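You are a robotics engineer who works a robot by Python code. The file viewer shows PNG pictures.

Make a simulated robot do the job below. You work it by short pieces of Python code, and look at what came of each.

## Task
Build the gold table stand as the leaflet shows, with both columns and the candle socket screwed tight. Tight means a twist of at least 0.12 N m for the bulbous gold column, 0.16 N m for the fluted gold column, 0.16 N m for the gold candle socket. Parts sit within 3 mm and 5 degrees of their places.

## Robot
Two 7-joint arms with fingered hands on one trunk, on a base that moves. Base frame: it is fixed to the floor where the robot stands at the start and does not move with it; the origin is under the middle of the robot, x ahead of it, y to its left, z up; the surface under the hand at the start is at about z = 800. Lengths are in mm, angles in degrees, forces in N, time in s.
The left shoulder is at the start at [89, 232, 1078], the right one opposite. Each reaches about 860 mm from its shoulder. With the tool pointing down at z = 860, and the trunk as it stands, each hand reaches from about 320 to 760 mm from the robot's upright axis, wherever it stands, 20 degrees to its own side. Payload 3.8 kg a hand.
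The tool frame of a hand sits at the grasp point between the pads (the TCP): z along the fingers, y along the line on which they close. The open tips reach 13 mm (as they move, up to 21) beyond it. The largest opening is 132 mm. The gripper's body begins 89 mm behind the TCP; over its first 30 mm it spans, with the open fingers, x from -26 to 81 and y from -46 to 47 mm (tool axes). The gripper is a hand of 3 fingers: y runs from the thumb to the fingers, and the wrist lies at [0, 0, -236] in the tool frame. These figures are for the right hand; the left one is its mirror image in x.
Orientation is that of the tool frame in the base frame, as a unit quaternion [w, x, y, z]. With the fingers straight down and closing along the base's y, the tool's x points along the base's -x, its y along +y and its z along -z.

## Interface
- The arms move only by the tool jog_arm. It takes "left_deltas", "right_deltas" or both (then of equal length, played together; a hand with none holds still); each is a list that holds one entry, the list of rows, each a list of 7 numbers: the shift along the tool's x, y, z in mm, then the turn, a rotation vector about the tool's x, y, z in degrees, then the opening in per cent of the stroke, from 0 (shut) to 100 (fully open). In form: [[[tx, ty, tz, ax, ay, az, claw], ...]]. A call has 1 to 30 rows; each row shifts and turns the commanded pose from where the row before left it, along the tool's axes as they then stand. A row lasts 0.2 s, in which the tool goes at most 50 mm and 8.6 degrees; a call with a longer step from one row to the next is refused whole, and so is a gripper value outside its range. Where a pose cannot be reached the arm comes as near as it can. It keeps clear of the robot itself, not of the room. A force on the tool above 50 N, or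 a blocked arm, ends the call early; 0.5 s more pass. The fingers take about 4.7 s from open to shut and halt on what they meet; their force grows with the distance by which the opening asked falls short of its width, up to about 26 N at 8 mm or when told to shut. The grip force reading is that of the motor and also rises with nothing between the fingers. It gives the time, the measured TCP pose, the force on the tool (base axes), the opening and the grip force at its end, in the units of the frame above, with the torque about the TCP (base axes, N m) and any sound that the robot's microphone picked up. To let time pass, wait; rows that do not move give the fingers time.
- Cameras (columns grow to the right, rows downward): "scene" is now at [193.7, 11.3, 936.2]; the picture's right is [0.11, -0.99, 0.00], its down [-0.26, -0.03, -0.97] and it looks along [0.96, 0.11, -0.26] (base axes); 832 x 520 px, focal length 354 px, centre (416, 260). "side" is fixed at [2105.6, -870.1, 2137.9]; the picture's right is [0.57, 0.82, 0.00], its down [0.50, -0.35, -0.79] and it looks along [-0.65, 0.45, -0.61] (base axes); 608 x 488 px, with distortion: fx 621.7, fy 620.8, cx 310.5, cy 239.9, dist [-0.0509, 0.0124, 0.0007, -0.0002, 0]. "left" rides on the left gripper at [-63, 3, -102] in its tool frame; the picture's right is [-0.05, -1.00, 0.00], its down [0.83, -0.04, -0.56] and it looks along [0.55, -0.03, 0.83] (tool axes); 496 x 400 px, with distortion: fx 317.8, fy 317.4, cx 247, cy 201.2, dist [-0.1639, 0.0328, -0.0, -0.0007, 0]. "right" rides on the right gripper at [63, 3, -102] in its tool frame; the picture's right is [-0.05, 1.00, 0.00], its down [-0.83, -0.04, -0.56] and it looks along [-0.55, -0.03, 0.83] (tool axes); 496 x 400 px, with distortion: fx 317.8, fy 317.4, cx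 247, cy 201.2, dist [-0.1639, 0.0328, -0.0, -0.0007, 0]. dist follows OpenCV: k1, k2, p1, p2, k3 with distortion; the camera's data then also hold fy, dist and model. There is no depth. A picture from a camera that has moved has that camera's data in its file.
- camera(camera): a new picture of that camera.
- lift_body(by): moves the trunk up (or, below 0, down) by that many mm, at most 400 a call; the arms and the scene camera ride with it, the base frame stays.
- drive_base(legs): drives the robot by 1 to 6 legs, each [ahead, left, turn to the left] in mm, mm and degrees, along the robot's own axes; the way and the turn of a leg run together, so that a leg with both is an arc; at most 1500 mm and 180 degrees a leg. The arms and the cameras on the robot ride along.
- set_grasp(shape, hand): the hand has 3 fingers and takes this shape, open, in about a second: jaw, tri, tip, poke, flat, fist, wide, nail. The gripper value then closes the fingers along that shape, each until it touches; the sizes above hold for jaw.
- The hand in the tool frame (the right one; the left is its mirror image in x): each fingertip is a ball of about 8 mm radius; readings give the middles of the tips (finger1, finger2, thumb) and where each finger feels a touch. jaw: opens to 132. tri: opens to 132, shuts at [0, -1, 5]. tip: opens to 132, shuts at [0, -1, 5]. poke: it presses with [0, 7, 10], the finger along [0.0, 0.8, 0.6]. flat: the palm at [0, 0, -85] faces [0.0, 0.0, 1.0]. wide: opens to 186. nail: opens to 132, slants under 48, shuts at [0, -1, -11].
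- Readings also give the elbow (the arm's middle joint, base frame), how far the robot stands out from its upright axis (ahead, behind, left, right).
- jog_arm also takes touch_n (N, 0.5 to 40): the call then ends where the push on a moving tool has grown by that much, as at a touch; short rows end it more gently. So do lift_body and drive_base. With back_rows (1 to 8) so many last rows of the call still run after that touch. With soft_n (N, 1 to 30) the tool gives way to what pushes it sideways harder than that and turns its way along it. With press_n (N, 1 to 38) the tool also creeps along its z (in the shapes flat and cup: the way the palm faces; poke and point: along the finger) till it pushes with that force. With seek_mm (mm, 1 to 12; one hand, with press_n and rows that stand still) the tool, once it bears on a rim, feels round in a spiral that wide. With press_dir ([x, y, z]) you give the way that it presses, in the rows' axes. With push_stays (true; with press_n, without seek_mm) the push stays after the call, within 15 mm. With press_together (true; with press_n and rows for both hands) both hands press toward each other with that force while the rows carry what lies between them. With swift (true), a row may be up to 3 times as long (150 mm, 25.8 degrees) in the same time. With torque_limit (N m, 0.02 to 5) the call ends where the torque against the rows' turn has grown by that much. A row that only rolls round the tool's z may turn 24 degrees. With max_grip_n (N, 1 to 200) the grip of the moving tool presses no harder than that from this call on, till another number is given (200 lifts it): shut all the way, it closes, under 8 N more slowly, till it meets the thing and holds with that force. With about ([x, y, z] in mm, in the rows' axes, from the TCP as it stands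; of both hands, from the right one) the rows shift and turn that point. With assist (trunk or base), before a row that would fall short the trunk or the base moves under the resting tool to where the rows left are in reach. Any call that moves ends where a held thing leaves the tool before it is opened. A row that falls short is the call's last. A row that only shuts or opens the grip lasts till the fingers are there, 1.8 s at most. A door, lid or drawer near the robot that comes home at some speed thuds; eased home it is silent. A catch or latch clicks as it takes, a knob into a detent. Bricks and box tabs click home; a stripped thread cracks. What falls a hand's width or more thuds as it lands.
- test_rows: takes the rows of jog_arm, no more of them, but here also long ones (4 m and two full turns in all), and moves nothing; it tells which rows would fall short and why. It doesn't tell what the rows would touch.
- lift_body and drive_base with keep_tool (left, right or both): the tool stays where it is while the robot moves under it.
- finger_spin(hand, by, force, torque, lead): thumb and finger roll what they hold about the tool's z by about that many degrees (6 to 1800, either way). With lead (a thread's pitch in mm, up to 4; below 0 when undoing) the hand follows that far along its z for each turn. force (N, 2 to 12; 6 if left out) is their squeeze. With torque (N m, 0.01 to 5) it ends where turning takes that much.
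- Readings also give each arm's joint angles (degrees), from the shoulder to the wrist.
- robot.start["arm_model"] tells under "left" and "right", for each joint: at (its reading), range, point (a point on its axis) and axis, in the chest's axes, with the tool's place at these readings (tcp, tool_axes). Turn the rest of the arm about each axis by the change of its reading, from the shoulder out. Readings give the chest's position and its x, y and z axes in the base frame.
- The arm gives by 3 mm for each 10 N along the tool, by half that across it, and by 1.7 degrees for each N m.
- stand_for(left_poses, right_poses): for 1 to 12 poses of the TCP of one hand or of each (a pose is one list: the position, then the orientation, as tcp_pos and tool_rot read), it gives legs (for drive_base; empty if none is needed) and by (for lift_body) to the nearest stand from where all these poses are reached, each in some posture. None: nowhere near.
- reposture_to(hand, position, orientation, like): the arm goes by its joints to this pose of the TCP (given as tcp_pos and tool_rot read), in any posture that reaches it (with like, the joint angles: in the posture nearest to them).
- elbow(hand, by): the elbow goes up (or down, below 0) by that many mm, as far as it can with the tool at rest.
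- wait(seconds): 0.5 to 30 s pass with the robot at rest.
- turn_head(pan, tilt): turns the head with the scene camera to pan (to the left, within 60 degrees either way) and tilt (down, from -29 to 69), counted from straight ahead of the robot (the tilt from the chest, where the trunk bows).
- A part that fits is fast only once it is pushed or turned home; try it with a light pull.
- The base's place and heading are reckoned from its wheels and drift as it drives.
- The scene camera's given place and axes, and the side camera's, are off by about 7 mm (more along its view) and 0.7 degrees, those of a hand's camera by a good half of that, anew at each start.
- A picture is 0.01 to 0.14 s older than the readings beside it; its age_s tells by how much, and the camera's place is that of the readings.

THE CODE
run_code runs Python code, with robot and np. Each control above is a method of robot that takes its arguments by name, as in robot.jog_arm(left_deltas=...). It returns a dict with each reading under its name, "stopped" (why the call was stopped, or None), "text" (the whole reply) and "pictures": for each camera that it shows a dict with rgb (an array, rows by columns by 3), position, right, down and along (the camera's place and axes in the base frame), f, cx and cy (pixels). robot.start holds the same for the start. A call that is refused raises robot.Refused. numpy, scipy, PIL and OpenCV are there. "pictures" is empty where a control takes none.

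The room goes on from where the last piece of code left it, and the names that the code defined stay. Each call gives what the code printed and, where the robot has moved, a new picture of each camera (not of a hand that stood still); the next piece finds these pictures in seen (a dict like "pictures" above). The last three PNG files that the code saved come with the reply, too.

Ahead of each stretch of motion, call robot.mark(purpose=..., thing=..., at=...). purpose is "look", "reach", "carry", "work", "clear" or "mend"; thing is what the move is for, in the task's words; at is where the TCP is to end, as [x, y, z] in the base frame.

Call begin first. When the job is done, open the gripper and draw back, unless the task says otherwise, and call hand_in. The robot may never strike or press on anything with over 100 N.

Request:
begin()

```text
The code runs in /workdir/runs/start0.
clock: 0.0
left_tcp_pos: [480.6, 245.4, 1058.0]
left_tool_rot: [0.0, 0.001, 1.0, 0.0]
left_wrist_force: [0.3, 0.1, 0.1]
left_moment: [0.01, -0.01, 0.02]
left_gripper_width: 131.8
left_grip_force: 0.0
left_shape: jaw
left_fingertips: [[-12.7, 73.6, 5.1], [12.5, 74.3, 4.7], [0.0, -75.1, 3.7]]
left_joint angles: [143.8, -14.0, 87.8, 99.3, -108.3, -115.2, 29.0]
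left_elbow: [325.9, 27.2, 1161.6]
right_tcp_pos: [403.7, -171.7, 1048.8]
right_tool_rot: [0.0, 0.001, 1.0, 0.0]
right_wrist_force: [-0.3, 0.2, -0.4]
right_moment: [0.02, -0.02, -0.02]
right_gripper_width: 132.3
right_grip_force: 0.1
right_shape: jaw
right_fingertips: [[11.4, 74.5, 5.0], [-12.1, 74.2, 4.8], [0.6, -75.6, 4.1]]
right_joint angles: [117.6, 69.1, -45.0, 114.5, 116.5, -115.2, -8.8]
right_elbow: [337.2, -429.1, 1147.0]
trunk travel left (down, up): [-363.0, 119.0]
robot x, y, heading: [-0.1, -1.9, 0.2]
stands out: [567.0, 280.0, 329.0, 502.0]
chest position: [43.3, -0.6, 1061.0]
chest axes: [[0.8833, 0.0, -0.4688], [0.0, 1.0, 0.0], [0.4688, 0.0, 0.8833]]
head pan, tilt: [6.4, 15.1]
at 0 s; pictures: scene, right, left, side
```

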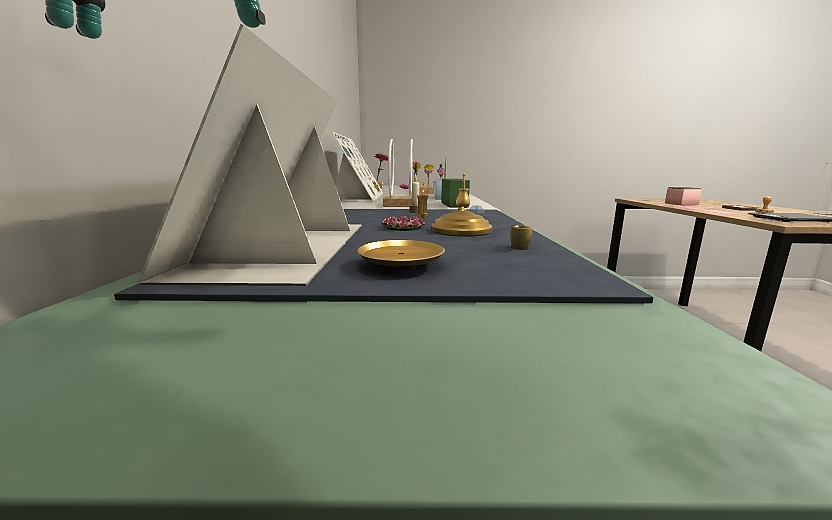

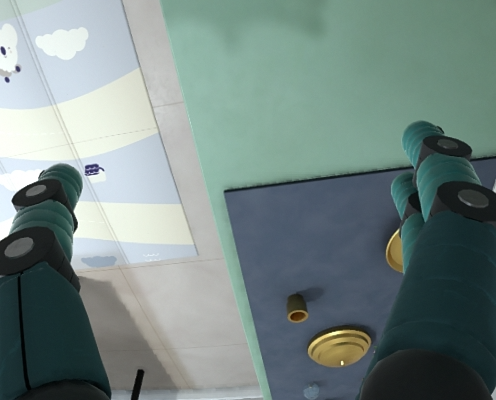

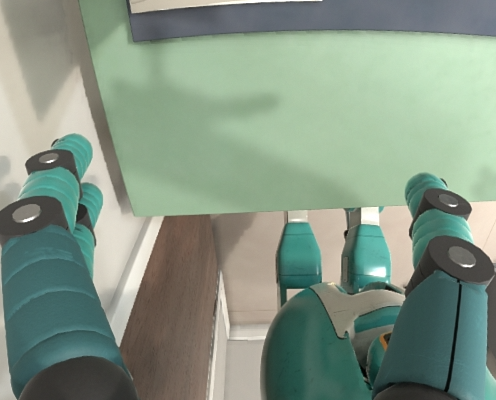

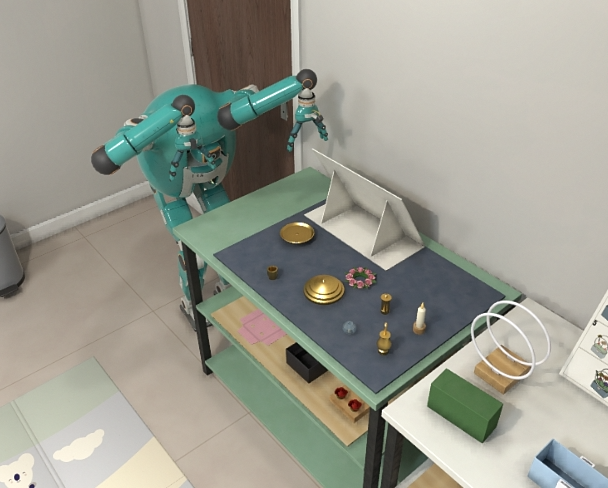

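```python
from PIL import Image
import cv2, json
print(robot.start.keys())
for k,p in robot.start['pictures'].items():
    print(k,{kk:(vv if kk!='rgb' else vv.shape) for kk,vv in p.items()})
print(robot.start['arm_model'])
def crop(p,box,s,name):
    im=Image.fromarray(p['rgb'] if isinstance(p,dict) else p).crop(box)
    im=im.resize((int(im.width*s),int(im.height*s)),Image.LANCZOS); im.save(name)
P0=robot.start['pictures']
crop(P0['side'],(160,130,560,450),3,'a.png')
crop(P0['scene'],(320,120,560,300),5,'b.png')
```

```text
dict_keys(['stopped', 'text', 'clock', 'left_tcp_pos', 'left_tool_rot', 'left_wrist_force', 'left_moment', 'left_gripper_width', 'left_grip_force', 'left_shape', 'left_fingertips', 'left_joint angles', 'left_elbow', 'right_tcp_pos', 'right_tool_rot', 'right_wrist_force', 'right_moment', 'right_gripper_width', 'right_grip_force', 'right_shape', 'right_fingertips', 'right_joint angles', 'right_elbow', 'trunk travel left (down, up)', 'robot x, y, heading', 'stands out', 'chest position', 'chest axes', 'head pan, tilt', 'pictures', 'arm_model'])
scene {'position': array([193.7,  11.3, 936.2]), 'right': array([ 0.1114, -0.9938,  0.    ]), 'down': array([-0.2596, -0.0291, -0.9653]), 'along': array([ 0.9593,  0.1076, -0.2613]), 'f': 354.3, 'cx': 416.0, 'cy': 260.0, 'age_s': 0.023, 'rgb': (520, 832, 3)}
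right {'position': array([ 342. , -169.5, 1150.7]), 'right': array([5.150e-02, 9.987e-01, 9.000e-04]), 'down': array([ 0.831 , -0.0433,  0.5546]), 'along': array([ 0.5539, -0.0279, -0.8321]), 'f': 317.8, 'cx': 247.0, 'cy': 201.2, 'fy': 317.4, 'dist': array([-0.1639,  0.0328, -0.    , -0.0007,  0.    ]), 'model': 'radial', 'age_s': 0.041, 'rgb': (400, 496, 3)}
left {'position': array([ 541. ,  249.7, 1159.8]), 'right': array([ 4.890e-02, -9.988e-01, -7.000e-04]), 'down': array([-0.8296, -0.0409,  0.5567]), 'along': array([-0.5561, -0.0266, -0.8307]), 'f': 317.8, 'cx': 247.0, 'cy': 201.2, 'fy': 317.4, 'dist': array([-0.1639,  0.0328, -0.    , -0.0007,  0.    ]), 'model': 'radial', 'age_s': 0.049, 'rgb': (400, 496, 3)}
side {'position': array([2105.6, -870.1, 2137.9]), 'right': array([0.5723, 0.82  , 0.    ]), 'down': array([ 0.5024, -0.3506, -0.7904]), 'along': array([-0.6481,  0.4523, -0.6126]), 'f': 621.7, 'cx': 310.5, 'cy': 239.9, 'fy': 620.8, 'dist': array([-0.0509,  0.0124,  0.0007, -0.0002,  0.    ]), 'model': 'radial', 'age_s': 0.04, 'rgb': (488, 608, 3)}
{'left': {'at': [143.8, -13.95, 87.82, 99.29, -108.27, -115.17, 29.02], 'range': [[-66.0, 170.0], [-23.0, 147.0], [-147.0, 147.0], [2.0, 144.0], [-164.0, 164.0], [-115.0, 115.0], [-172.0, 172.0]], 'point': [[20.0, 173.9, 0.0], [32.0, 232.0, 35.2], [80.9, 164.5, 84.3], [203.1, 27.2, 218.6], [237.2, 85.5, 292.0], [275.5, 245.5, 409.8], [301.3, 245.5, 361.2]], 'axis': [[0.0, -0.9553, -0.2955], [-0.807, -0.1745, 0.5642], [-0.5054, 0.6982, -0.507], [-0.818, -0.2008, 0.539], [-0.1894, -0.7909, -0.582], [0.7722, -0.486, 0.4092], [-0.4684, -0.0002, 0.8835]], 'slides': [False, False, False, False, False, False, False], 'tcp': [386.3, 245.6, 201.0], 'tool_axes': [[-0.8835, 0.0011, -0.4684], [0.0008, 1.0, 0.0007], [0.4684, 0.0002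, -0.8835]]}, 'right': {'at': [117.61, 69.07, -45.02, 114.53, 116.49, -115.17, -8.8], 'range': [[-66.0, 170.0], [-23.0, 147.0], [-147.0, 147.0], [2.0, 144.0], [-164.0, 164.0], [-115.0, 115.0], [-172.0, 172.0]], 'point': [[20.0, -173.9, 0.0], [38.1, -234.1, 28.5], [91.0, -298.6, 77.4], [219.3, -429.1, 212.8], [228.8, -353.5, 277.2], [213.3, -172.6, 366.5], [239.1, -172.6, 317.9]], 'axis': [[0.0, -0.9553, 0.2955], [0.4635, -0.2619, -0.8465], [0.547, -0.667, 0.5058], [-0.8206, -0.3079, 0.4815], [-0.0766, 0.8942, 0.4412], [0.8729, -0.1537, 0.463], [0.4686, 0.0004, -0.8834]], 'slides': [False, False, False, False, False, False, False], 'tcp': [324.1, -172.5, 157.7], 'tool_axes': [[-0.8834, 0.0007, -0.4686], [0.0004, 1.0, 0.0007], [0.4686, 0.0004, -0.8834]]}}
at 0 s; pictures: a.png, b.png
```

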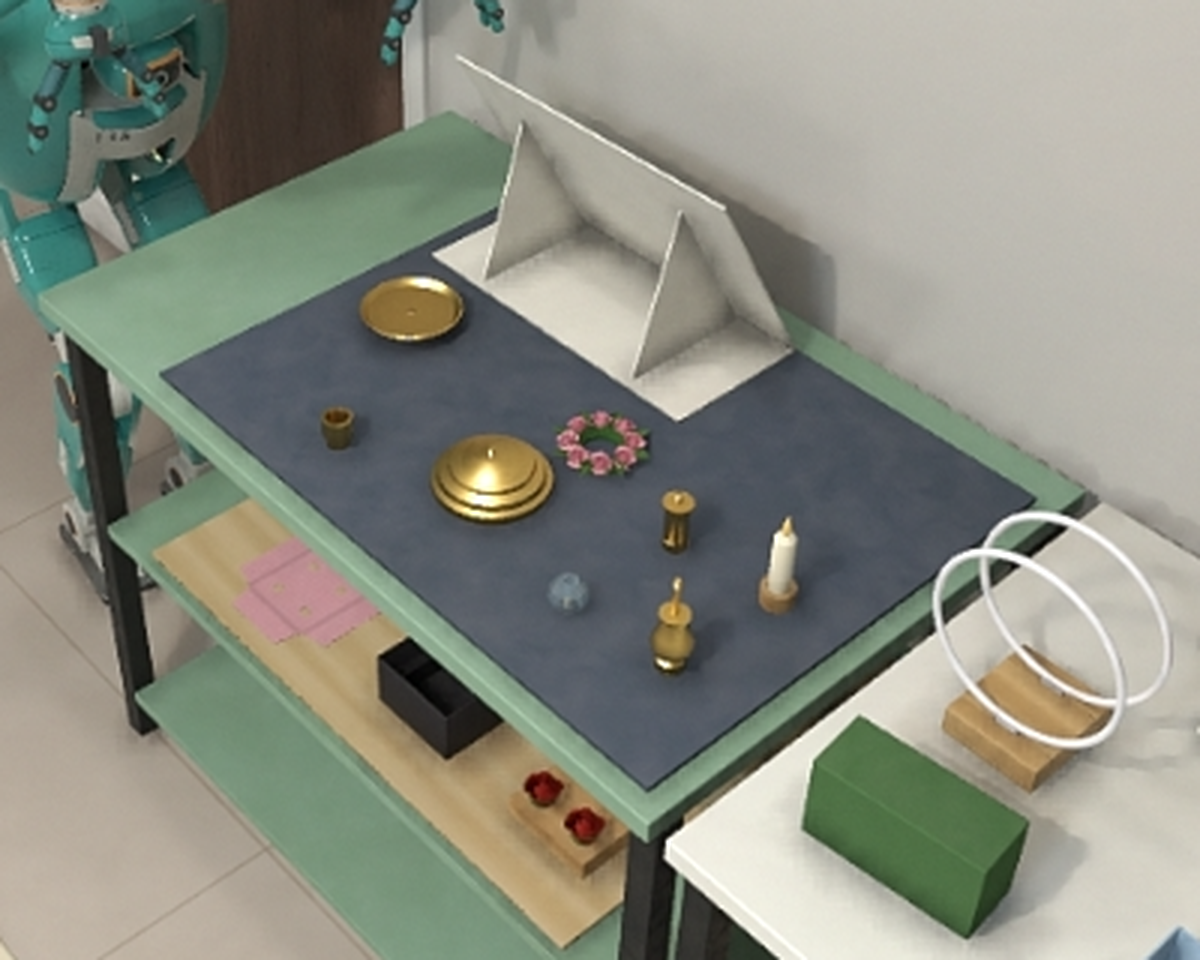

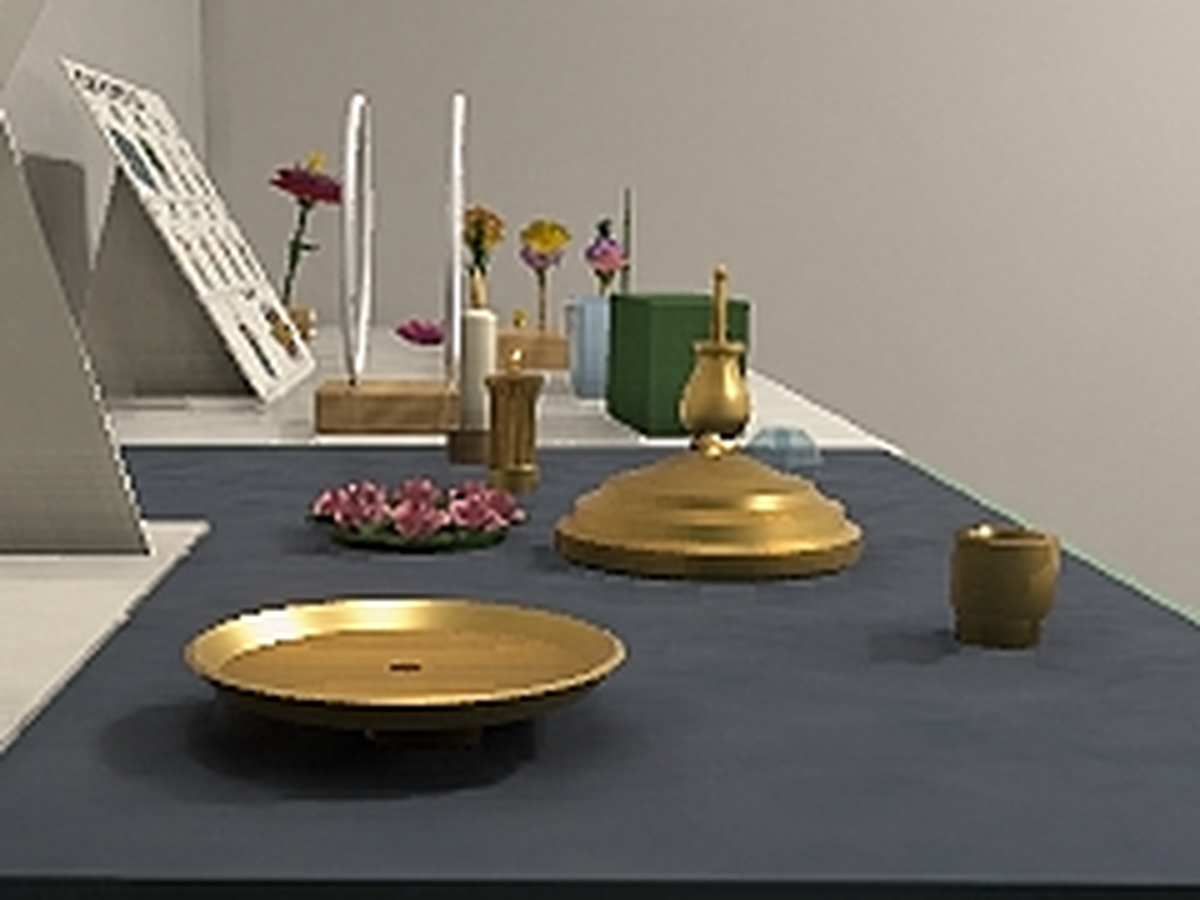

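```python
from scipy.spatial.transform import Rotation as Rot
np.set_printoptions(precision=1,suppress=True,linewidth=160)
def Kd(p):
    K=np.array([[p['f'],0,p['cx']],[0,p.get('fy',p['f']),p['cy']],[0,0,1.]])
    return K,np.array(p.get('dist',np.zeros(5)),float)
def ray(p,u,v):
    K,d=Kd(p)
    xy=cv2.undistortPointsIter(np.array([[[u,v]]],float),K,d,None,None,(cv2.TERM_CRITERIA_COUNT|cv2.TERM_CRITERIA_EPS,50,1e-8))[0,0]
    r=xy[0]*np.array(p['right'])+xy[1]*np.array(p['down'])+np.array(p['along'])
    return np.array(p['position'],float),r/np.linalg.norm(r)
def onz(p,u,v,z):
    o,r=ray(p,u,v); return o+r*(z-o[2])/r[2]
def proj(p,X):
    K,d=Kd(p); X=np.atleast_2d(np.array(X,float))
    R=np.array([p['right'],p['down'],p['along']])
    Xc=(X-np.array(p['position']))@R.T
    return cv2.projectPoints(Xc,np.zeros(3),np.zeros(3),K,d)[0][:,0].squeeze()
def tri(obs):
    A=np.zeros((3,3));b=np.zeros(3);rs=[]
    for p,u,v in obs:
        o,r=ray(p,u,v);M=np.eye(3)-np.outer(r,r);A+=M;b+=M@o;rs.append((o,M))
    X=np.linalg.solve(A,b)
    return X,np.array([np.linalg.norm(M@(X-o)) for o,M in rs])
S=P0['scene'];D=P0['side'];Rr=P0['right'];L=P0['left']
sd=lambda u,v:(D,160+u/3,130+v/3)
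sc=lambda u,v:(S,320+u/5,120+v/5)
print('mat near right',tri([sd(160,375),(S,653,297),(Rr,224,191)]))
print('leaf top near',tri([sd(458,57),(S,241,25)]))
print('leaf top far',tri([sd(724,208),(S,336,98)]))
print('leaf base near right',tri([sd(434,255),(S,307,283)]))
print('leaf base far right',tri([sd(680,419),(S,361,224)]))
print('leaf bottom near',onz(S,141,282,808))
print('leaf bottom far',onz(*sd(791,349),808))
for n,a in dict(tnl=(451,113),tnr=(42,298),tfr=(650,825),tfl=(1085,492),mfr=(646,789),mfl=(1036,499)).items(): print(n,onz(*sd(*a),800))
print('tnl',onz(L,134,216,800))
print('socket',tri([sd(338,414),sc(1005,537),(Rr,297,315)]))
print('dish',tri([sd(411,313),sc(405,667)]))
print('base top',tri([sd(491,452),sc(712,440)]))
print('bulb top',tri([sd(678,580),sc(721,268)]))
print('flut top',tri([sd(679,494),sc(516,350)]))
print('candle top',tri([sd(788,518),sc(479,270)]))
print('ball',tri([sd(568,592),sc(785,455)]))
print('wreath',tri([sd(602,443),sc(418,515)]))
```

```text
mat near right (array([ 565.7, -203.2,  798.2]), array([2.6, 7.2, 9.5]))
leaf top near (array([ 556.3,  220.5, 1066.1]), array([2.2, 2.2]))
leaf top far (array([ 966.8,  264.9, 1068.4]), array([0., 0.]))
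leaf base near right (array([562.3, 179.6, 805.8]), array([1.7, 1.7]))
leaf base far right (array([972.6, 225.5, 805.9]), array([1.5, 1.5]))
leaf bottom near [535.6 361.4 808. ]
leaf bottom far [951.9 411.4 808. ]
tnl [289.1 396.8 800. ]
tnr [ 357.8 -249.6  800. ]
tfr [1369.9 -145.   800. ]
tfl [1304.1  507.1  800. ]
mfr [1337.5 -122.8  800. ]
mfl [1281.3  455.8  800. ]
tnl [266.5 399.2 800. ]
socket (array([ 782.6, -100.4,  835.8]), array([ 5.6,  4.8, 10.1]))
dish (array([656.6,  83.6, 818.7]), array([0.2, 0.2]))
base top (array([935.1,  -2.6, 848.3]), array([0.6, 0.6]))
bulb top (array([1233.6,   -8.8,  910.5]), array([0.5, 0.5]))
flut top (array([1115.7,   96.5,  872.3]), array([0.5, 0.5]))
candle top (array([1231.2,  129.5,  909.9]), array([1.7, 1.7]))
ball (array([1119.6,  -43. ,  819.5]), array([0.1, 0.1]))
wreath (array([959.8, 125.8, 811.9]), array([1.5, 1.5]))
at 0 s; pictures: none, as the robot has not moved
```

```python
th=np.radians(6.2);E1=np.array([np.cos(th),np.sin(th),0]);E2=np.array([-np.sin(th),np.cos(th),0]);EZ=np.array([0,0,1.])
T=lambda X:np.array([np.dot(X,E1),np.dot(X,E2),X[2]])
W=lambda a,b,z:a*E1+b*E2+z*EZ
for X in [(556.3,220.5,1066),(966.8,264.9,1068),(535.6,361.4,808),(951.9,411.4,808),(289.1,396.8,800),(1304,507,800),(357.8,-249.6,800),(1369.9,-145,800)]: print(T(np.array(X)))
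for uv in [(163,220),(128,298),(215,290),(228,338),(222,395)]: print(uv,T(onz(L,*uv,0)))
crop(L,(0,0,496,400),2.5,'a.png')
crop(D,(0,0,608,488),2.2,'b.png')
```

```text
[ 576.9  159.1 1066. ]
[ 989.8  158.9 1068. ]
[571.5 301.4 808. ]
[990.8 306.2 808. ]
[330.3 363.3 800. ]
[1351.1  363.2  800. ]
[ 328.8 -286.8  800. ]
[1346.2 -292.1  800. ]
(163, 220) [-293.   631.4    0. ]
(128, 298) [-846.7  966.4    0. ]
(215, 290) [-788.9  447.5    0. ]
(228, 338) [-1268.1   422.4     0. ]
(222, 395) [-2146.2   560.2     0. ]
at 0 s; pictures: a.png, b.png
```

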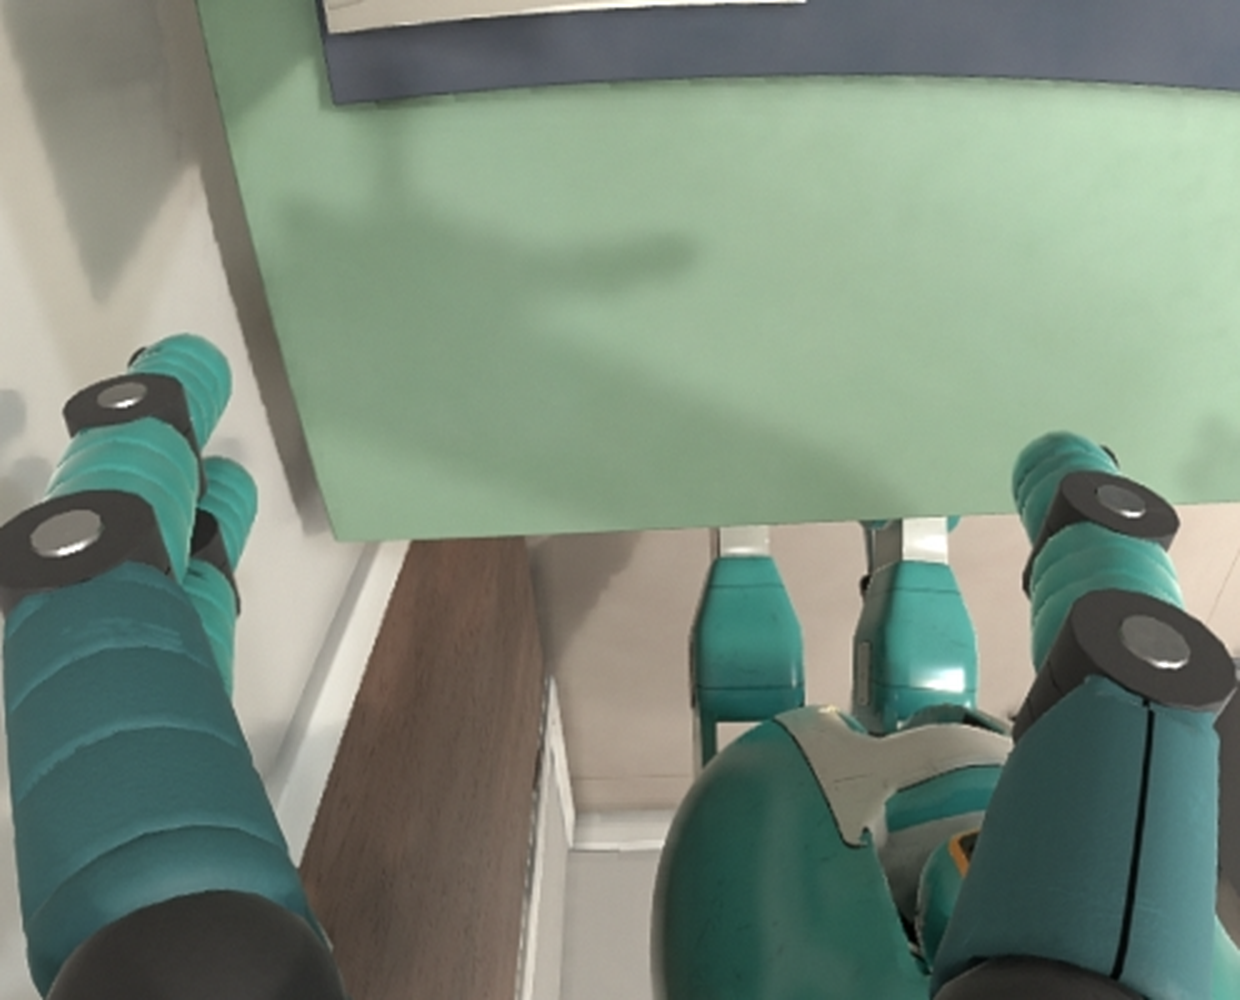

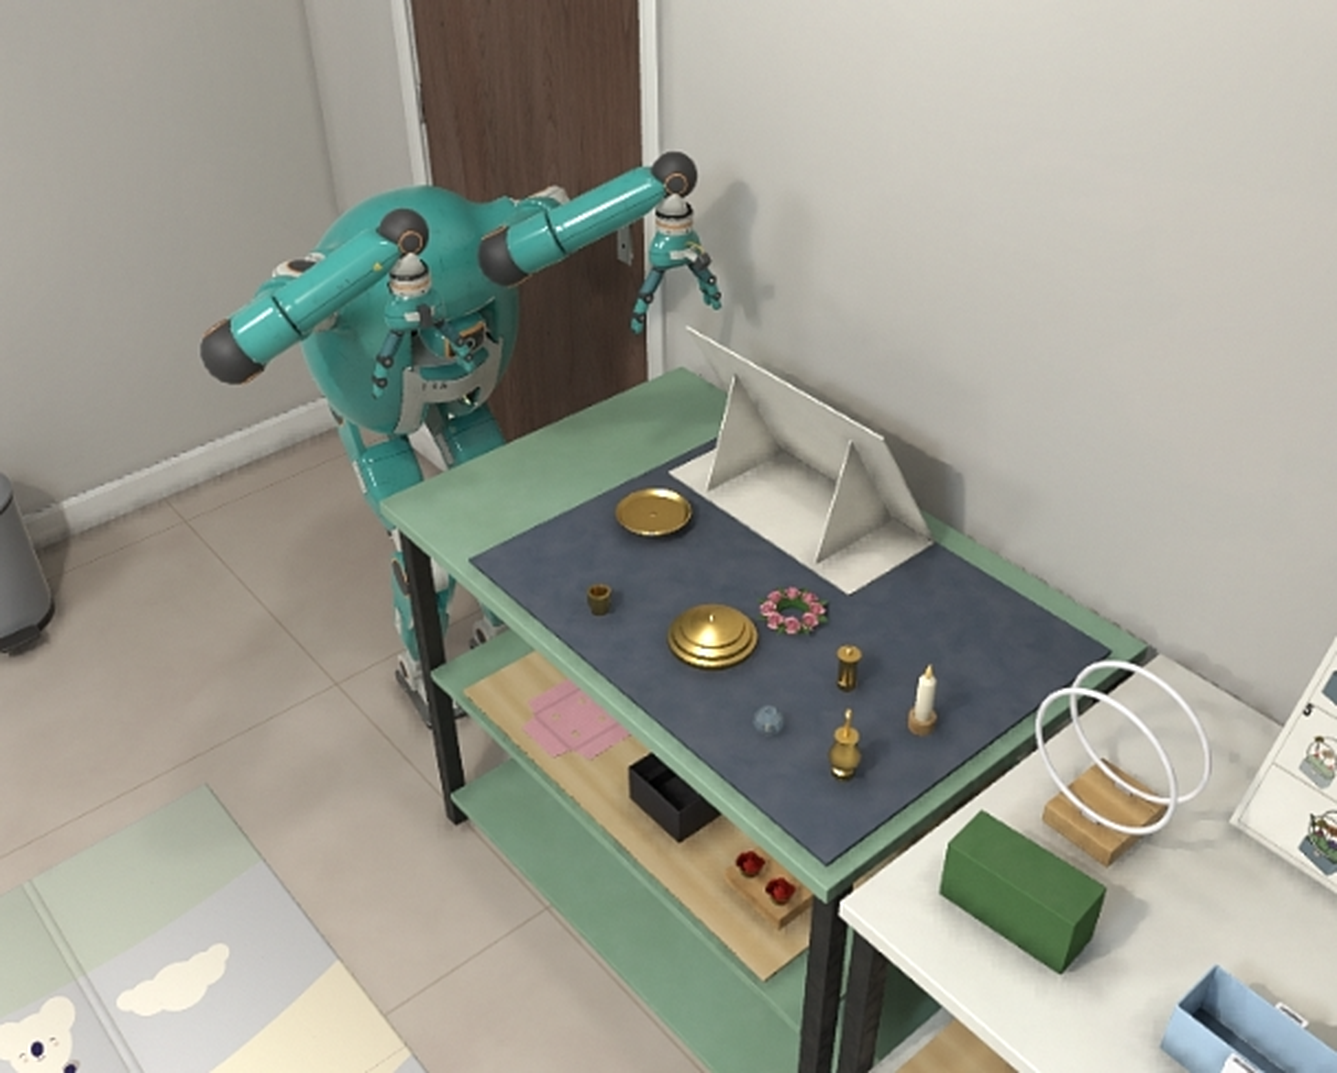

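```python
from scipy.spatial.transform import Slerp
from scipy.optimize import minimize, least_squares
ST=dict(robot.start)
def upd(r):
    for k,v in r.items():
        if k!='pictures': ST[k]=v
    return r
def q2R(q): return Rot.from_quat([q[1],q[2],q[3],q[0]]).as_matrix()
def R2q(R):
    q=Rot.from_matrix(R).as_quat(); return [float(q[3]),float(q[0]),float(q[1]),float(q[2])]
def pose(h): return np.array(ST[h+'_tcp_pos'],float),q2R(ST[h+'_tool_rot'])
def rv(ax,deg): 
    ax=np.array(ax,float); return Rot.from_rotvec(ax/np.linalg.norm(ax)*np.radians(deg)).as_matrix()
def poses2rows(p,R,seq):
    rows=[]
    for (p2,R2,c) in seq:
        d=R.T@(p2-p); a=np.degrees(Rot.from_matrix(R.T@R2).as_rotvec())
        rows.append([float(x) for x in (*d,*a,np.clip(c,0,100))]); p,R=p2,R2
    return rows
def lin(p,R,c,wps,step=40,ang=8):
    seq=[]
    for w in wps:
        p2,R2,c2=np.array(w[0],float),w[1],w[2]; s=w[3] if len(w)>3 else step
        rot=Rot.from_matrix(R.T@R2).as_rotvec()
        n=max(1,int(np.ceil(max(np.linalg.norm(p2-p)/s,np.degrees(np.linalg.norm(rot))/ang)-1e-6)))
        for i in range(1,n+1):
            t=i/n; seq.append((p+(p2-p)*t,R@Rot.from_rotvec(rot*t).as_matrix(),c+(c2-c)*t))
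        p,R,c=p2,R2,c2
    return seq
# hand-camera mounts in tool frame
CAM={}
for h in('left','right'):
    p,R=pose(h);c=P0[h]
    CAM[h]=(R.T@(c['position']-p),R.T@np.array([c['right'],c['down'],c['along']]).T)
def vcam(h,p,R):
    c=dict(P0[h]);c['position']=p+R@CAM[h][0];A=R@CAM[h][1];c['right'],c['down'],c['along']=A.T;return c
mask=np.zeros((400,496),np.uint8)
cv2.fillPoly(mask,[np.array([(0,205),(25,160),(70,130),(95,150),(105,200),(95,280),(135,400),(0,400)]),np.array([(403,190),(425,170),(472,205),(496,260),(496,400),(375,400),(420,260)])],1)
g=np.array([W(a,159+145*t,1067-259*t) for a in np.linspace(584,980,15) for t in np.linspace(.03,.97,11)])
nrm=0.873*E2+0.488*EZ
p0,R0=pose('left')
hp=np.array([(x,y,z) for x in(-22,22) for y in(-84,83) for z in(13,-50)]+[(x,y,z) for x in(-85,28) for y in(-46,46) for z in(-89,-138)]+[(x,y,-236) for x in(-45,45) for y in(-45,45)],float)
rng=np.random.default_rng(0);best=[]
for i in range(40000):
    yaw,pit,rol=rng.uniform(0,110),rng.uniform(0,60),rng.uniform(-20,25)
    R=rv(E1,rol)@rv(E2,-pit)@rv(EZ,yaw)@R0
    c=W(rng.uniform(620,830),rng.uniform(260,330),rng.uniform(1100,1350));p=c-R@CAM['left'][0]
    H=p+hp@R.T
    if (H@E2).max()>355: continue
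    if (((H-W(700,159,1067))@nrm<30)&(H[:,2]<1095)).any(): continue
    if np.linalg.norm(p-236*R[:,2]-[89,232,1078])>610: continue
    cam=vcam('left',p,R);uv=proj(cam,g);d=g-c;dn=np.linalg.norm(d,axis=1)
    ok=(uv[:,0]>0)&(uv[:,0]<495)&(uv[:,1]>0)&(uv[:,1]<399)&(d@cam['along']/dn>.6)
    ok[ok]=mask[uv[ok,1].astype(int),uv[ok,0].astype(int)]==0
    res=np.sqrt((-d@nrm)/dn)*318/dn
    best.append((np.mean(ok*np.minimum(res,.75)),ok.mean(),res.min(),yaw,pit,rol,T(c),T(p)))
best.sort(key=lambda x:-x[0])
for b in best[:8]: print(np.round(b[:3],2).tolist(),np.round(b[3:6]),b[6],b[7])
```

```text
[0.64, 0.95, 0.42] [42. 34.  4.] [ 728.6  293.8 1222.4] [ 746.6  263.3 1109.3]
[0.64, 0.96, 0.4] [51. 27.  5.] [ 719.1  292.3 1246.1] [ 730.8  257.  1133.6]
[0.63, 0.97, 0.41] [50. 27.  6.] [ 742.6  292.5 1264.2] [ 753.2  260.1 1150.8]
[0.63, 0.98, 0.41] [44. 31.  8.] [ 760.5  288.9 1271.6] [ 773.6  263.4 1156.6]
[0.63, 0.96, 0.38] [49. 31.  2.] [ 678.1  304.9 1250.7] [ 695.4  265.7 1140.3]
[0.62, 0.93, 0.42] [56. 19. 11.] [ 721.6  306.3 1238.2] [ 721.5  279.1 1122.9]
[0.62, 1.0, 0.35] [52. 36. 11.] [ 642.4  282.3 1240. ] [ 671.   257.6 1127.8]
[0.62, 0.96, 0.4] [53. 25. 17.] [ 738.4  278.8 1252.7] [ 747.1  265.5 1135.3]
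at 0 s; pictures: none, as the robot has not moved
```

```python
R1=rv(E1,4)@rv(E2,-32)@rv(EZ,46)@R0
p1=W(735,262,1112)
seq=lin(p0,R0,100,[(W(545,225,1105),rv(E2,-8)@rv(EZ,16)@R0,100),(p1,R1,100)],step=35)
rows=poses2rows(p0,R0,seq)
print(len(rows));print(robot.test_rows(left_deltas=[rows])['text'])
for p,R,c in seq:
    H=p+hp@R.T; Ht=np.array([T(x) for x in H]); print(T(p),Ht[:,1].max().round(),Ht[:,2].min().round(),Ht[Ht[:,2].argmin()])
```

```text
9
every row is in reach
left fingertips at the last pose, as now bent (base frame): [[665.0, 403.0, 1092.0], [651.0, 386.0, 1082.0], [750.0, 286.0, 1130.0]]
[ 517.9  203.  1073.7] 287.0 1059.0 [ 497.9  286.3 1059.4]
[ 531.4  214.  1089.3] 299.0 1073.0 [ 504.6  295.1 1073.4]
[ 545.  225. 1105.] 311.0 1087.0 [ 511.5  303.1 1087.2]
[ 576.7  231.2 1106.2] 317.0 1084.0 [ 538.4  306.  1084.3]
[ 608.3  237.3 1107.3] 323.0 1081.0 [ 566.   308.5 1081.3]
[ 640.   243.5 1108.5] 328.0 1078.0 [ 594.1  310.6 1078. ]
[ 671.7  249.7 1109.7] 333.0 1075.0 [ 622.9  312.4 1074.6]
[ 703.3  255.8 1110.8] 338.0 1071.0 [ 652.4  313.8 1071.1]
[ 735.  262. 1112.] 345.0 1068.0 [ 682.6  315.1 1067.5]
at 0 s; pictures: scene, side
```

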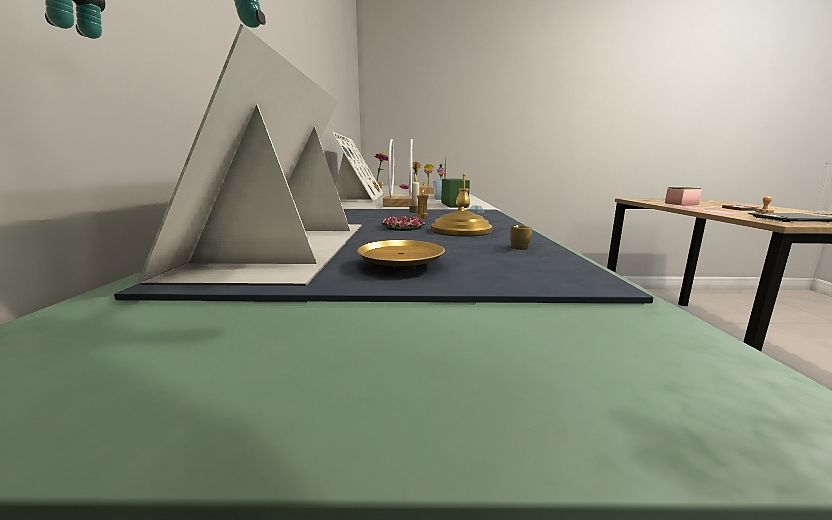

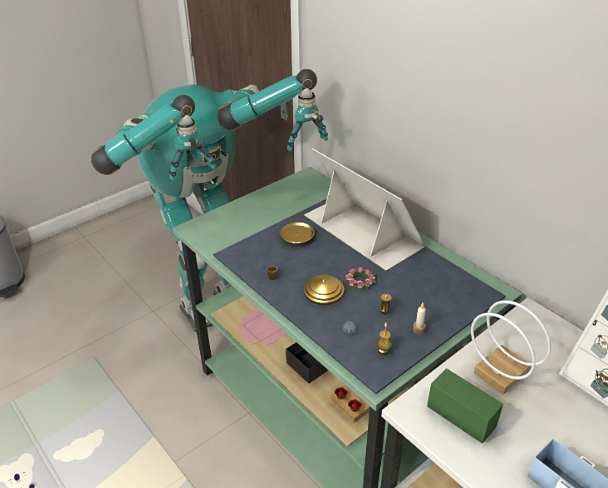

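```python
def show(r,h=None):
    upd(r)
    print('t',r.get('clock'),'stopped:',r['stopped'])
    for hh in ([h] if h else ['left','right']):
        print(' ',hh,r.get(hh+'_tcp_pos'),r.get(hh+'_tool_rot'),'F',r.get(hh+'_wrist_force'),'M',r.get(hh+'_moment'),'w',r.get(hh+'_gripper_width'),'g',r.get(hh+'_grip_force'),'q',r.get(hh+'_joint angles'),'elb',r.get(hh+'_elbow'))
robot.mark(purpose='look',thing='leaflet',at=p1.tolist())
r=robot.jog_arm(left_deltas=[rows]);show(r,'left');print(r['text'])
LF1=robot.camera(camera='left')['pictures']['left']
crop(LF1,(0,0,496,400),3,'a.png')
```

```text
t 2.3 stopped: None
  left [701.7, 340.8, 1112.6] [0.274, -0.366, 0.888, -0.047] F [-0.5, -0.5, 0.8] M [-0.02, -0.01, -0.01] w 131.8 g 0.0 q [141.2, 7.2, 91.1, 67.0, -82.8, -86.6, 90.2] elb [375.3, 132.2, 1188.3]
clock: 2.3
left_tcp_pos: [701.7, 340.8, 1112.6]
left_tool_rot: [0.274, -0.366, 0.888, -0.047]
left_wrist_force: [-0.5, -0.5, 0.8]
left_moment: [-0.02, -0.01, -0.01]
left_gripper_width: 131.8
left_grip_force: 0.0
left_shape: jaw
left_fingertips: [[-12.7, 73.6, 5.1], [12.5, 74.3, 4.7], [0.0, -75.1, 3.7]]
left_joint angles: [141.2, 7.2, 91.1, 67.0, -82.8, -86.6, 90.2]
left_elbow: [375.3, 132.2, 1188.3]
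right_tcp_pos: [403.8, -171.8, 1048.7]
right_tool_rot: [0.0, 0.001, 1.0, 0.0]
right_wrist_force: [0.1, 0.2, -0.3]
right_moment: [-0.01, -0.02, 0.0]
right_gripper_width: 132.3
right_grip_force: 0.0
right_shape: jaw
right_fingertips: [[11.4, 74.5, 5.0], [-12.1, 74.2, 4.8], [0.6, -75.6, 4.1]]
right_joint angles: [117.5, 69.1, -45.1, 114.6, 116.4, -115.1, -8.8]
right_elbow: [337.2, -429.1, 1147.0]
left joints allow a turn about the tool's z of: [260.0, -80.0]
trunk travel left (down, up): [-363.0, 119.0]
robot x, y, heading: [-0.1, -1.9, 0.2]
stands out: [767.0, 280.0, 416.0, 502.0]
chest position: [44.7, -0.3, 1062.0]
chest axes: [[0.8838, 0.0, -0.4679], [0.0, 1.0, 0.0001], [0.4679, -0.0001, 0.8838]]
head pan, tilt: [6.4, 15.1]
at 2 s; pictures: scene, left, side, a.png
```

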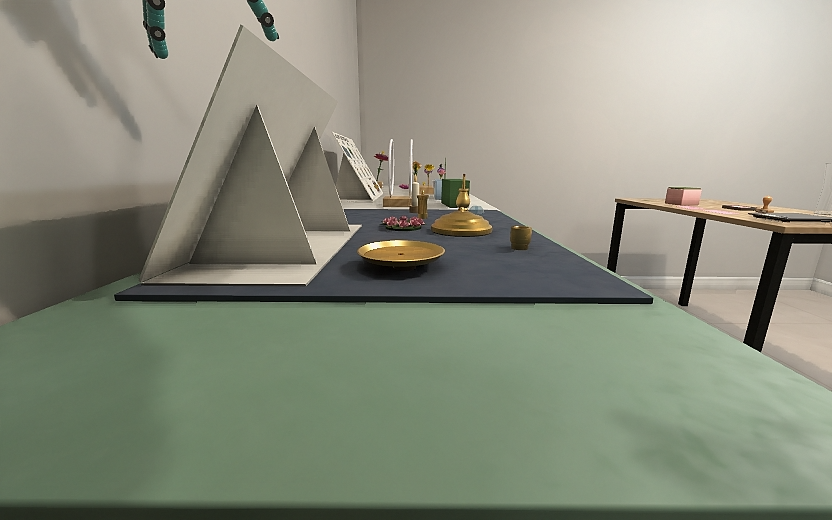

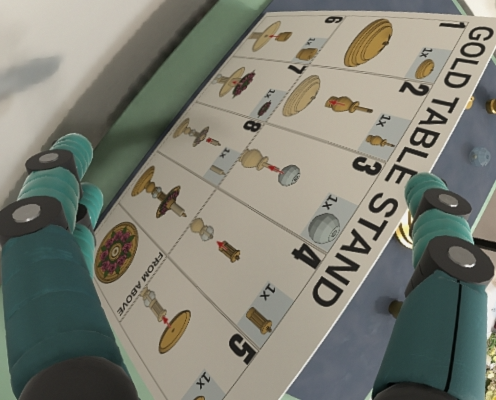

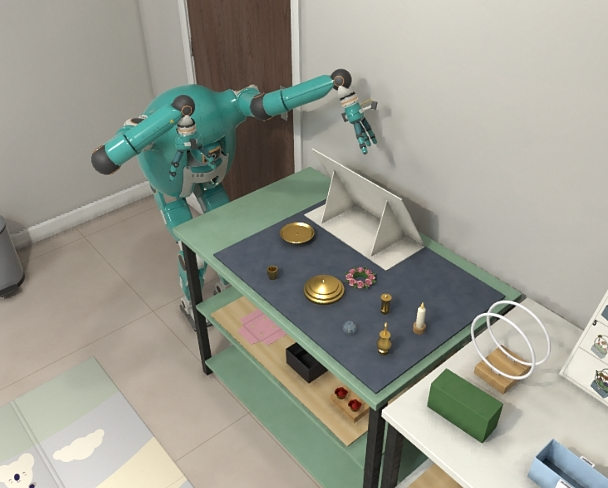

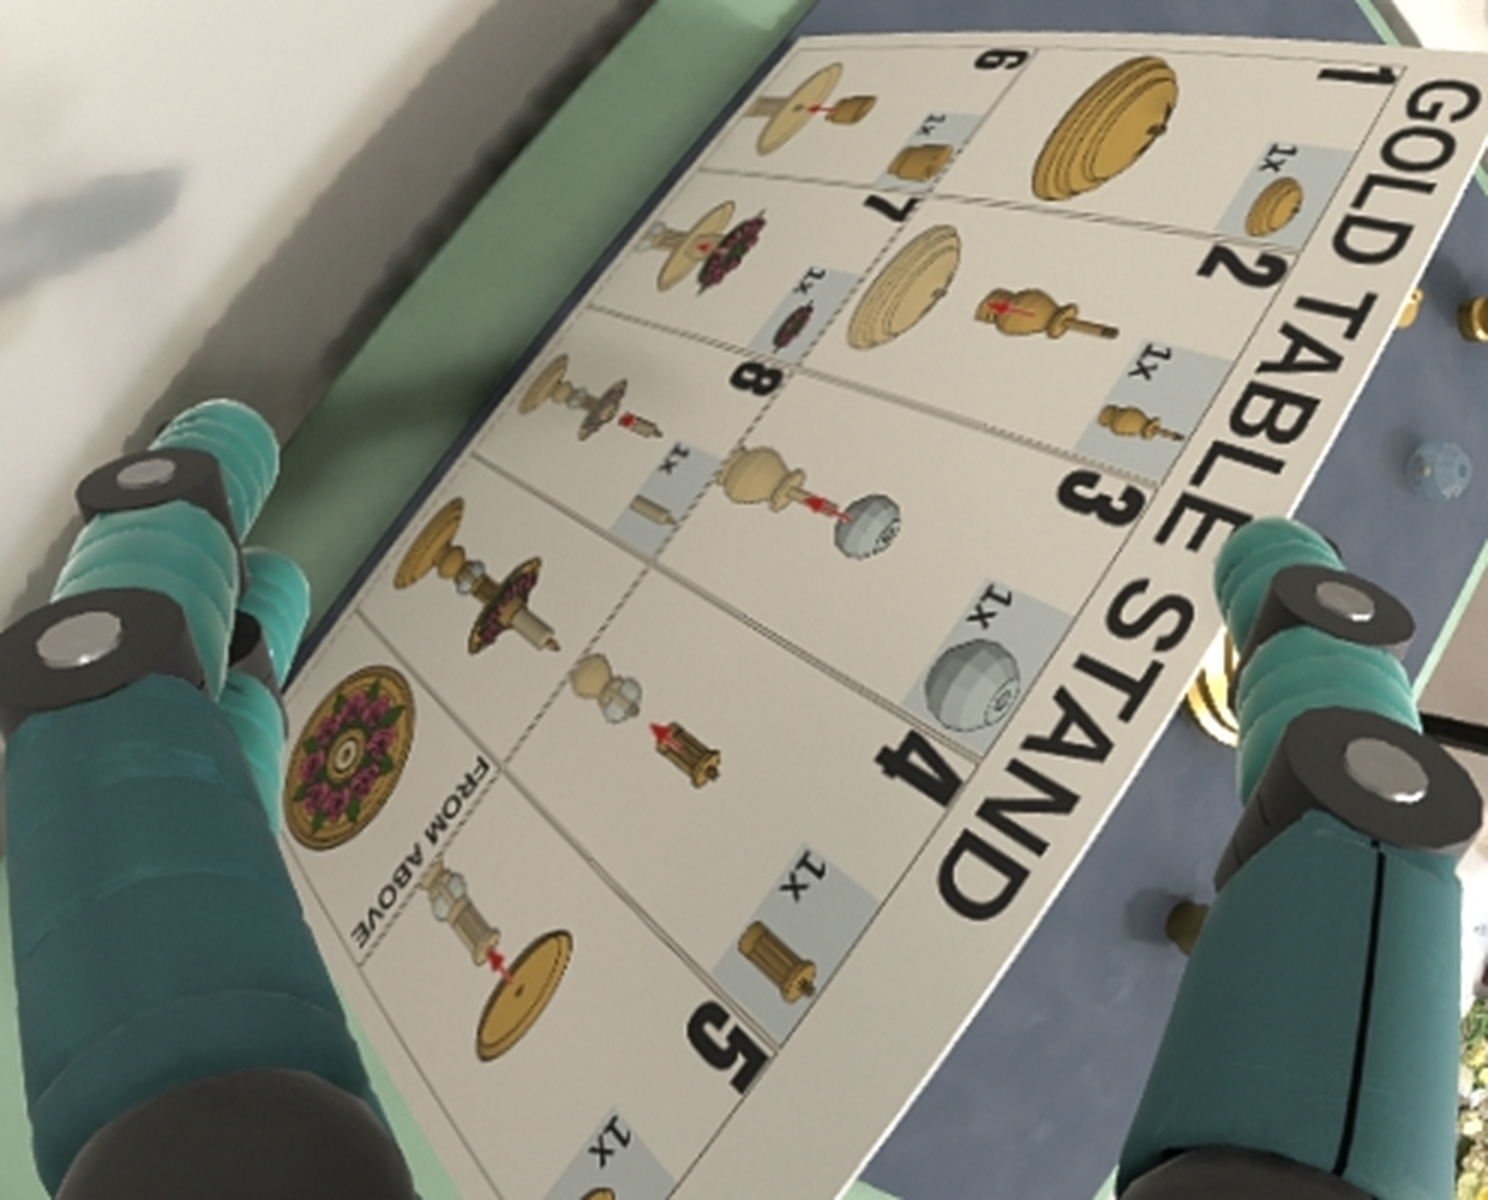

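```python
def avgcam(name,n=4):
    ps=[robot.camera(camera=name)['pictures'][name] for i in range(n)]
    p=dict(ps[-1]);p['rgb']=np.mean([q['rgb'].astype(float) for q in ps],0).round().astype(np.uint8);return p
LF1=avgcam('left',4)
aa,tt=np.meshgrid(np.linspace(1005,560,1600),np.linspace(-.03,1.05,1150))
X=aa[...,None]*E1+(159+145*tt)[...,None]*E2+(1067-259*tt)[...,None]*EZ
def projn(p,X):
    R=np.array([p['right'],p['down'],p['along']]);Xc=(X-p['position'])@R.T
    x=Xc[...,0]/Xc[...,2];y=Xc[...,1]/Xc[...,2];K,d=Kd(p);r2=x*x+y*y;k=1+d[0]*r2+d[1]*r2*r2
    xd=x*k+2*d[2]*x*y+d[3]*(r2+2*x*x);yd=y*k+d[2]*(r2+2*y*y)+2*d[3]*x*y
    return np.stack([K[0,0]*xd+K[0,2],K[1,1]*yd+K[1,2]],-1)
uv=projn(LF1,X).astype(np.float32)
Image.fromarray(cv2.remap(LF1['rgb'],uv[...,0],uv[...,1],cv2.INTER_LANCZOS4)).save('a.png')
```

```text
at 2 s; pictures: a.png
```

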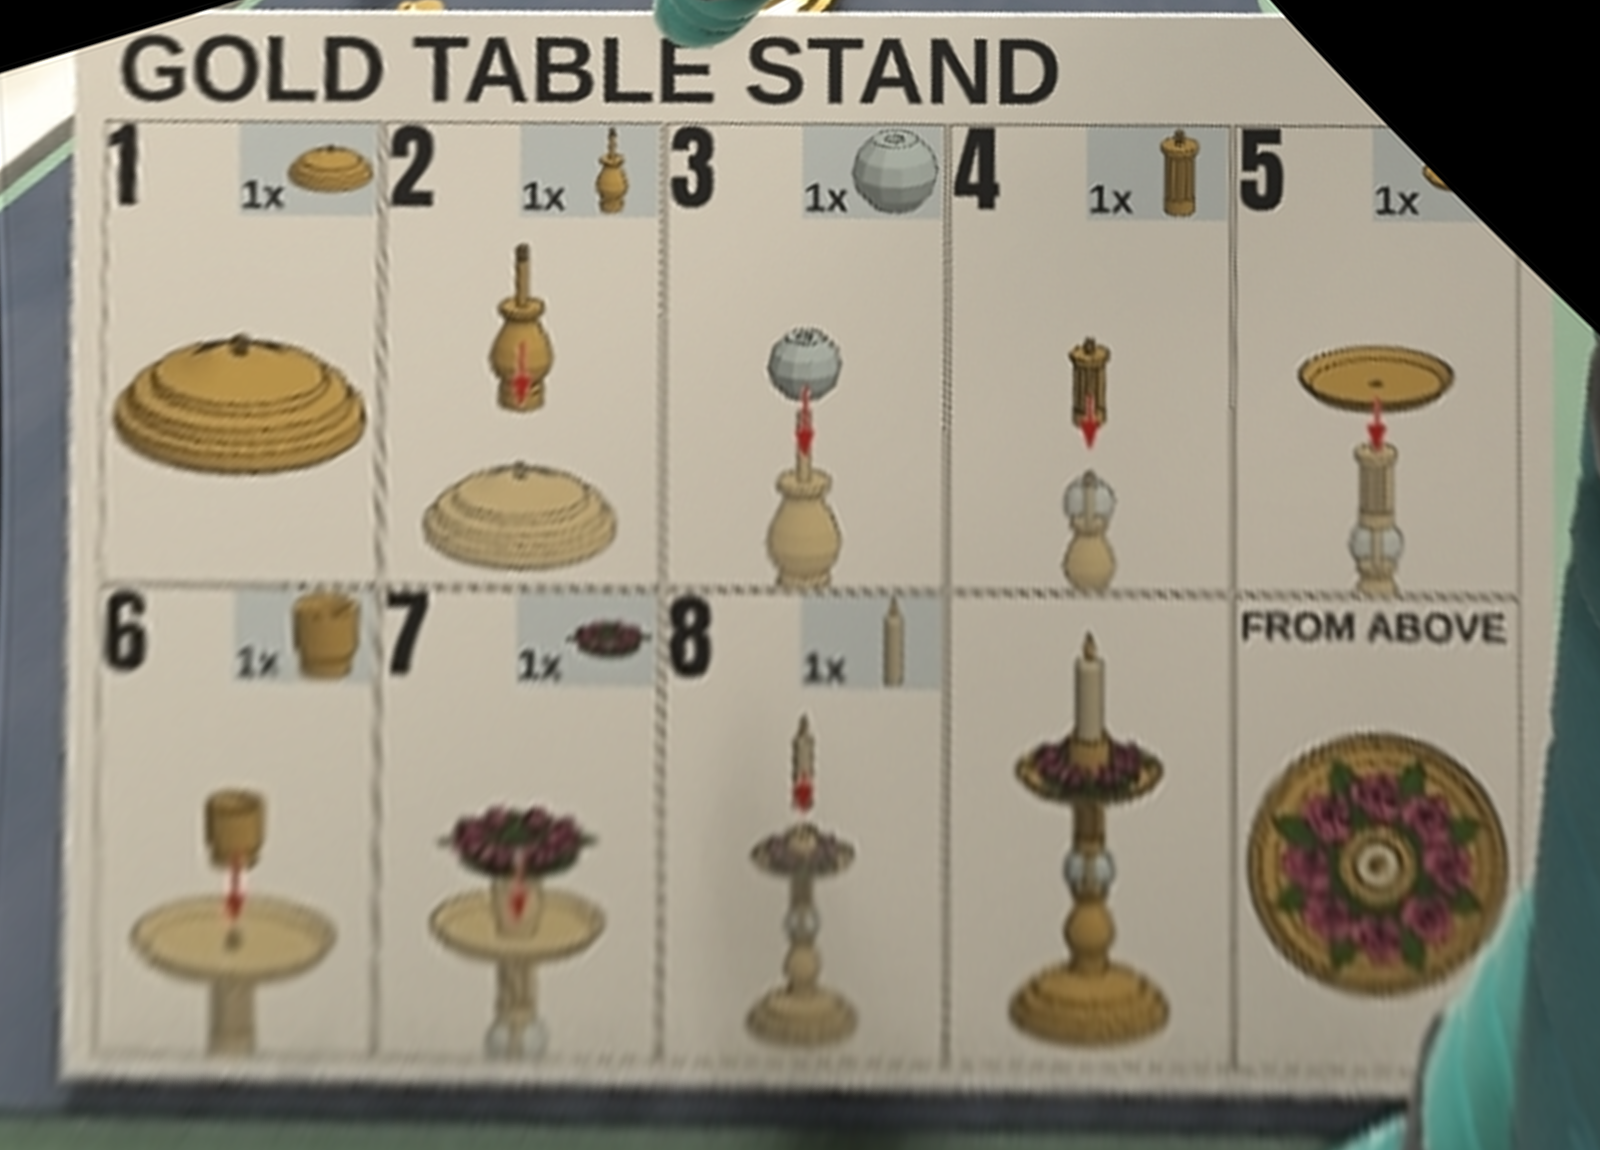

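```python
robot.mark(purpose='clear',thing='leaflet',at=(p1+[0,0,115]).tolist())
r=robot.lift_body(by=115);show(r);print(r['chest position'],r['chest axes'],r['stands out'],r['trunk travel left (down, up)'],r['robot x, y, heading'])
print('rug',T(onz(D,94,358,0)),T(onz(D,189,487,0)))
print('other table legs',T(onz(S,683,305,0)),T(onz(S,616,199,800)),T(onz(S,790,222,800)))
```

```text
t 4.3 stopped: None
  left [703.7, 340.5, 1223.1] [0.272, -0.366, 0.889, -0.047] F [0.3, -0.1, 1.0] M [-0.01, 0.02, -0.04] w 131.8 g 0.0 q [108.1, 14.5, 65.0, 42.2, -52.9, -93.0, 108.9] elb [343.0, 210.5, 1268.4]
  right [405.4, -172.0, 1161.6] [-0.003, -0.001, 1.0, 0.001] F [-0.3, -0.4, 0.7] M [0.02, 0.02, -0.02] w 132.3 g 0.0 q [96.0, 59.2, -47.1, 102.9, 107.5, -115.1, -19.4] elb [288.4, -412.3, 1267.3]
[-13.7, -0.4, 1181.1] [[0.9904, 0.0, -0.1383], [0.0, 1.0, 0.0], [0.1383, 0.0, 0.9904]] [768.0, 280.0, 415.0, 487.0] [-478.0, 4.0] [-0.0, -1.9, 0.2]
rug [ -65.  -593.8    0. ] [ 758.5 -611.1    0. ]
other table legs [ 2473.2 -1839.5    -0. ] [1643.4 -813.1  800. ] [1054.4 -918.   800. ]
at 4 s; pictures: scene, right, left, side
```

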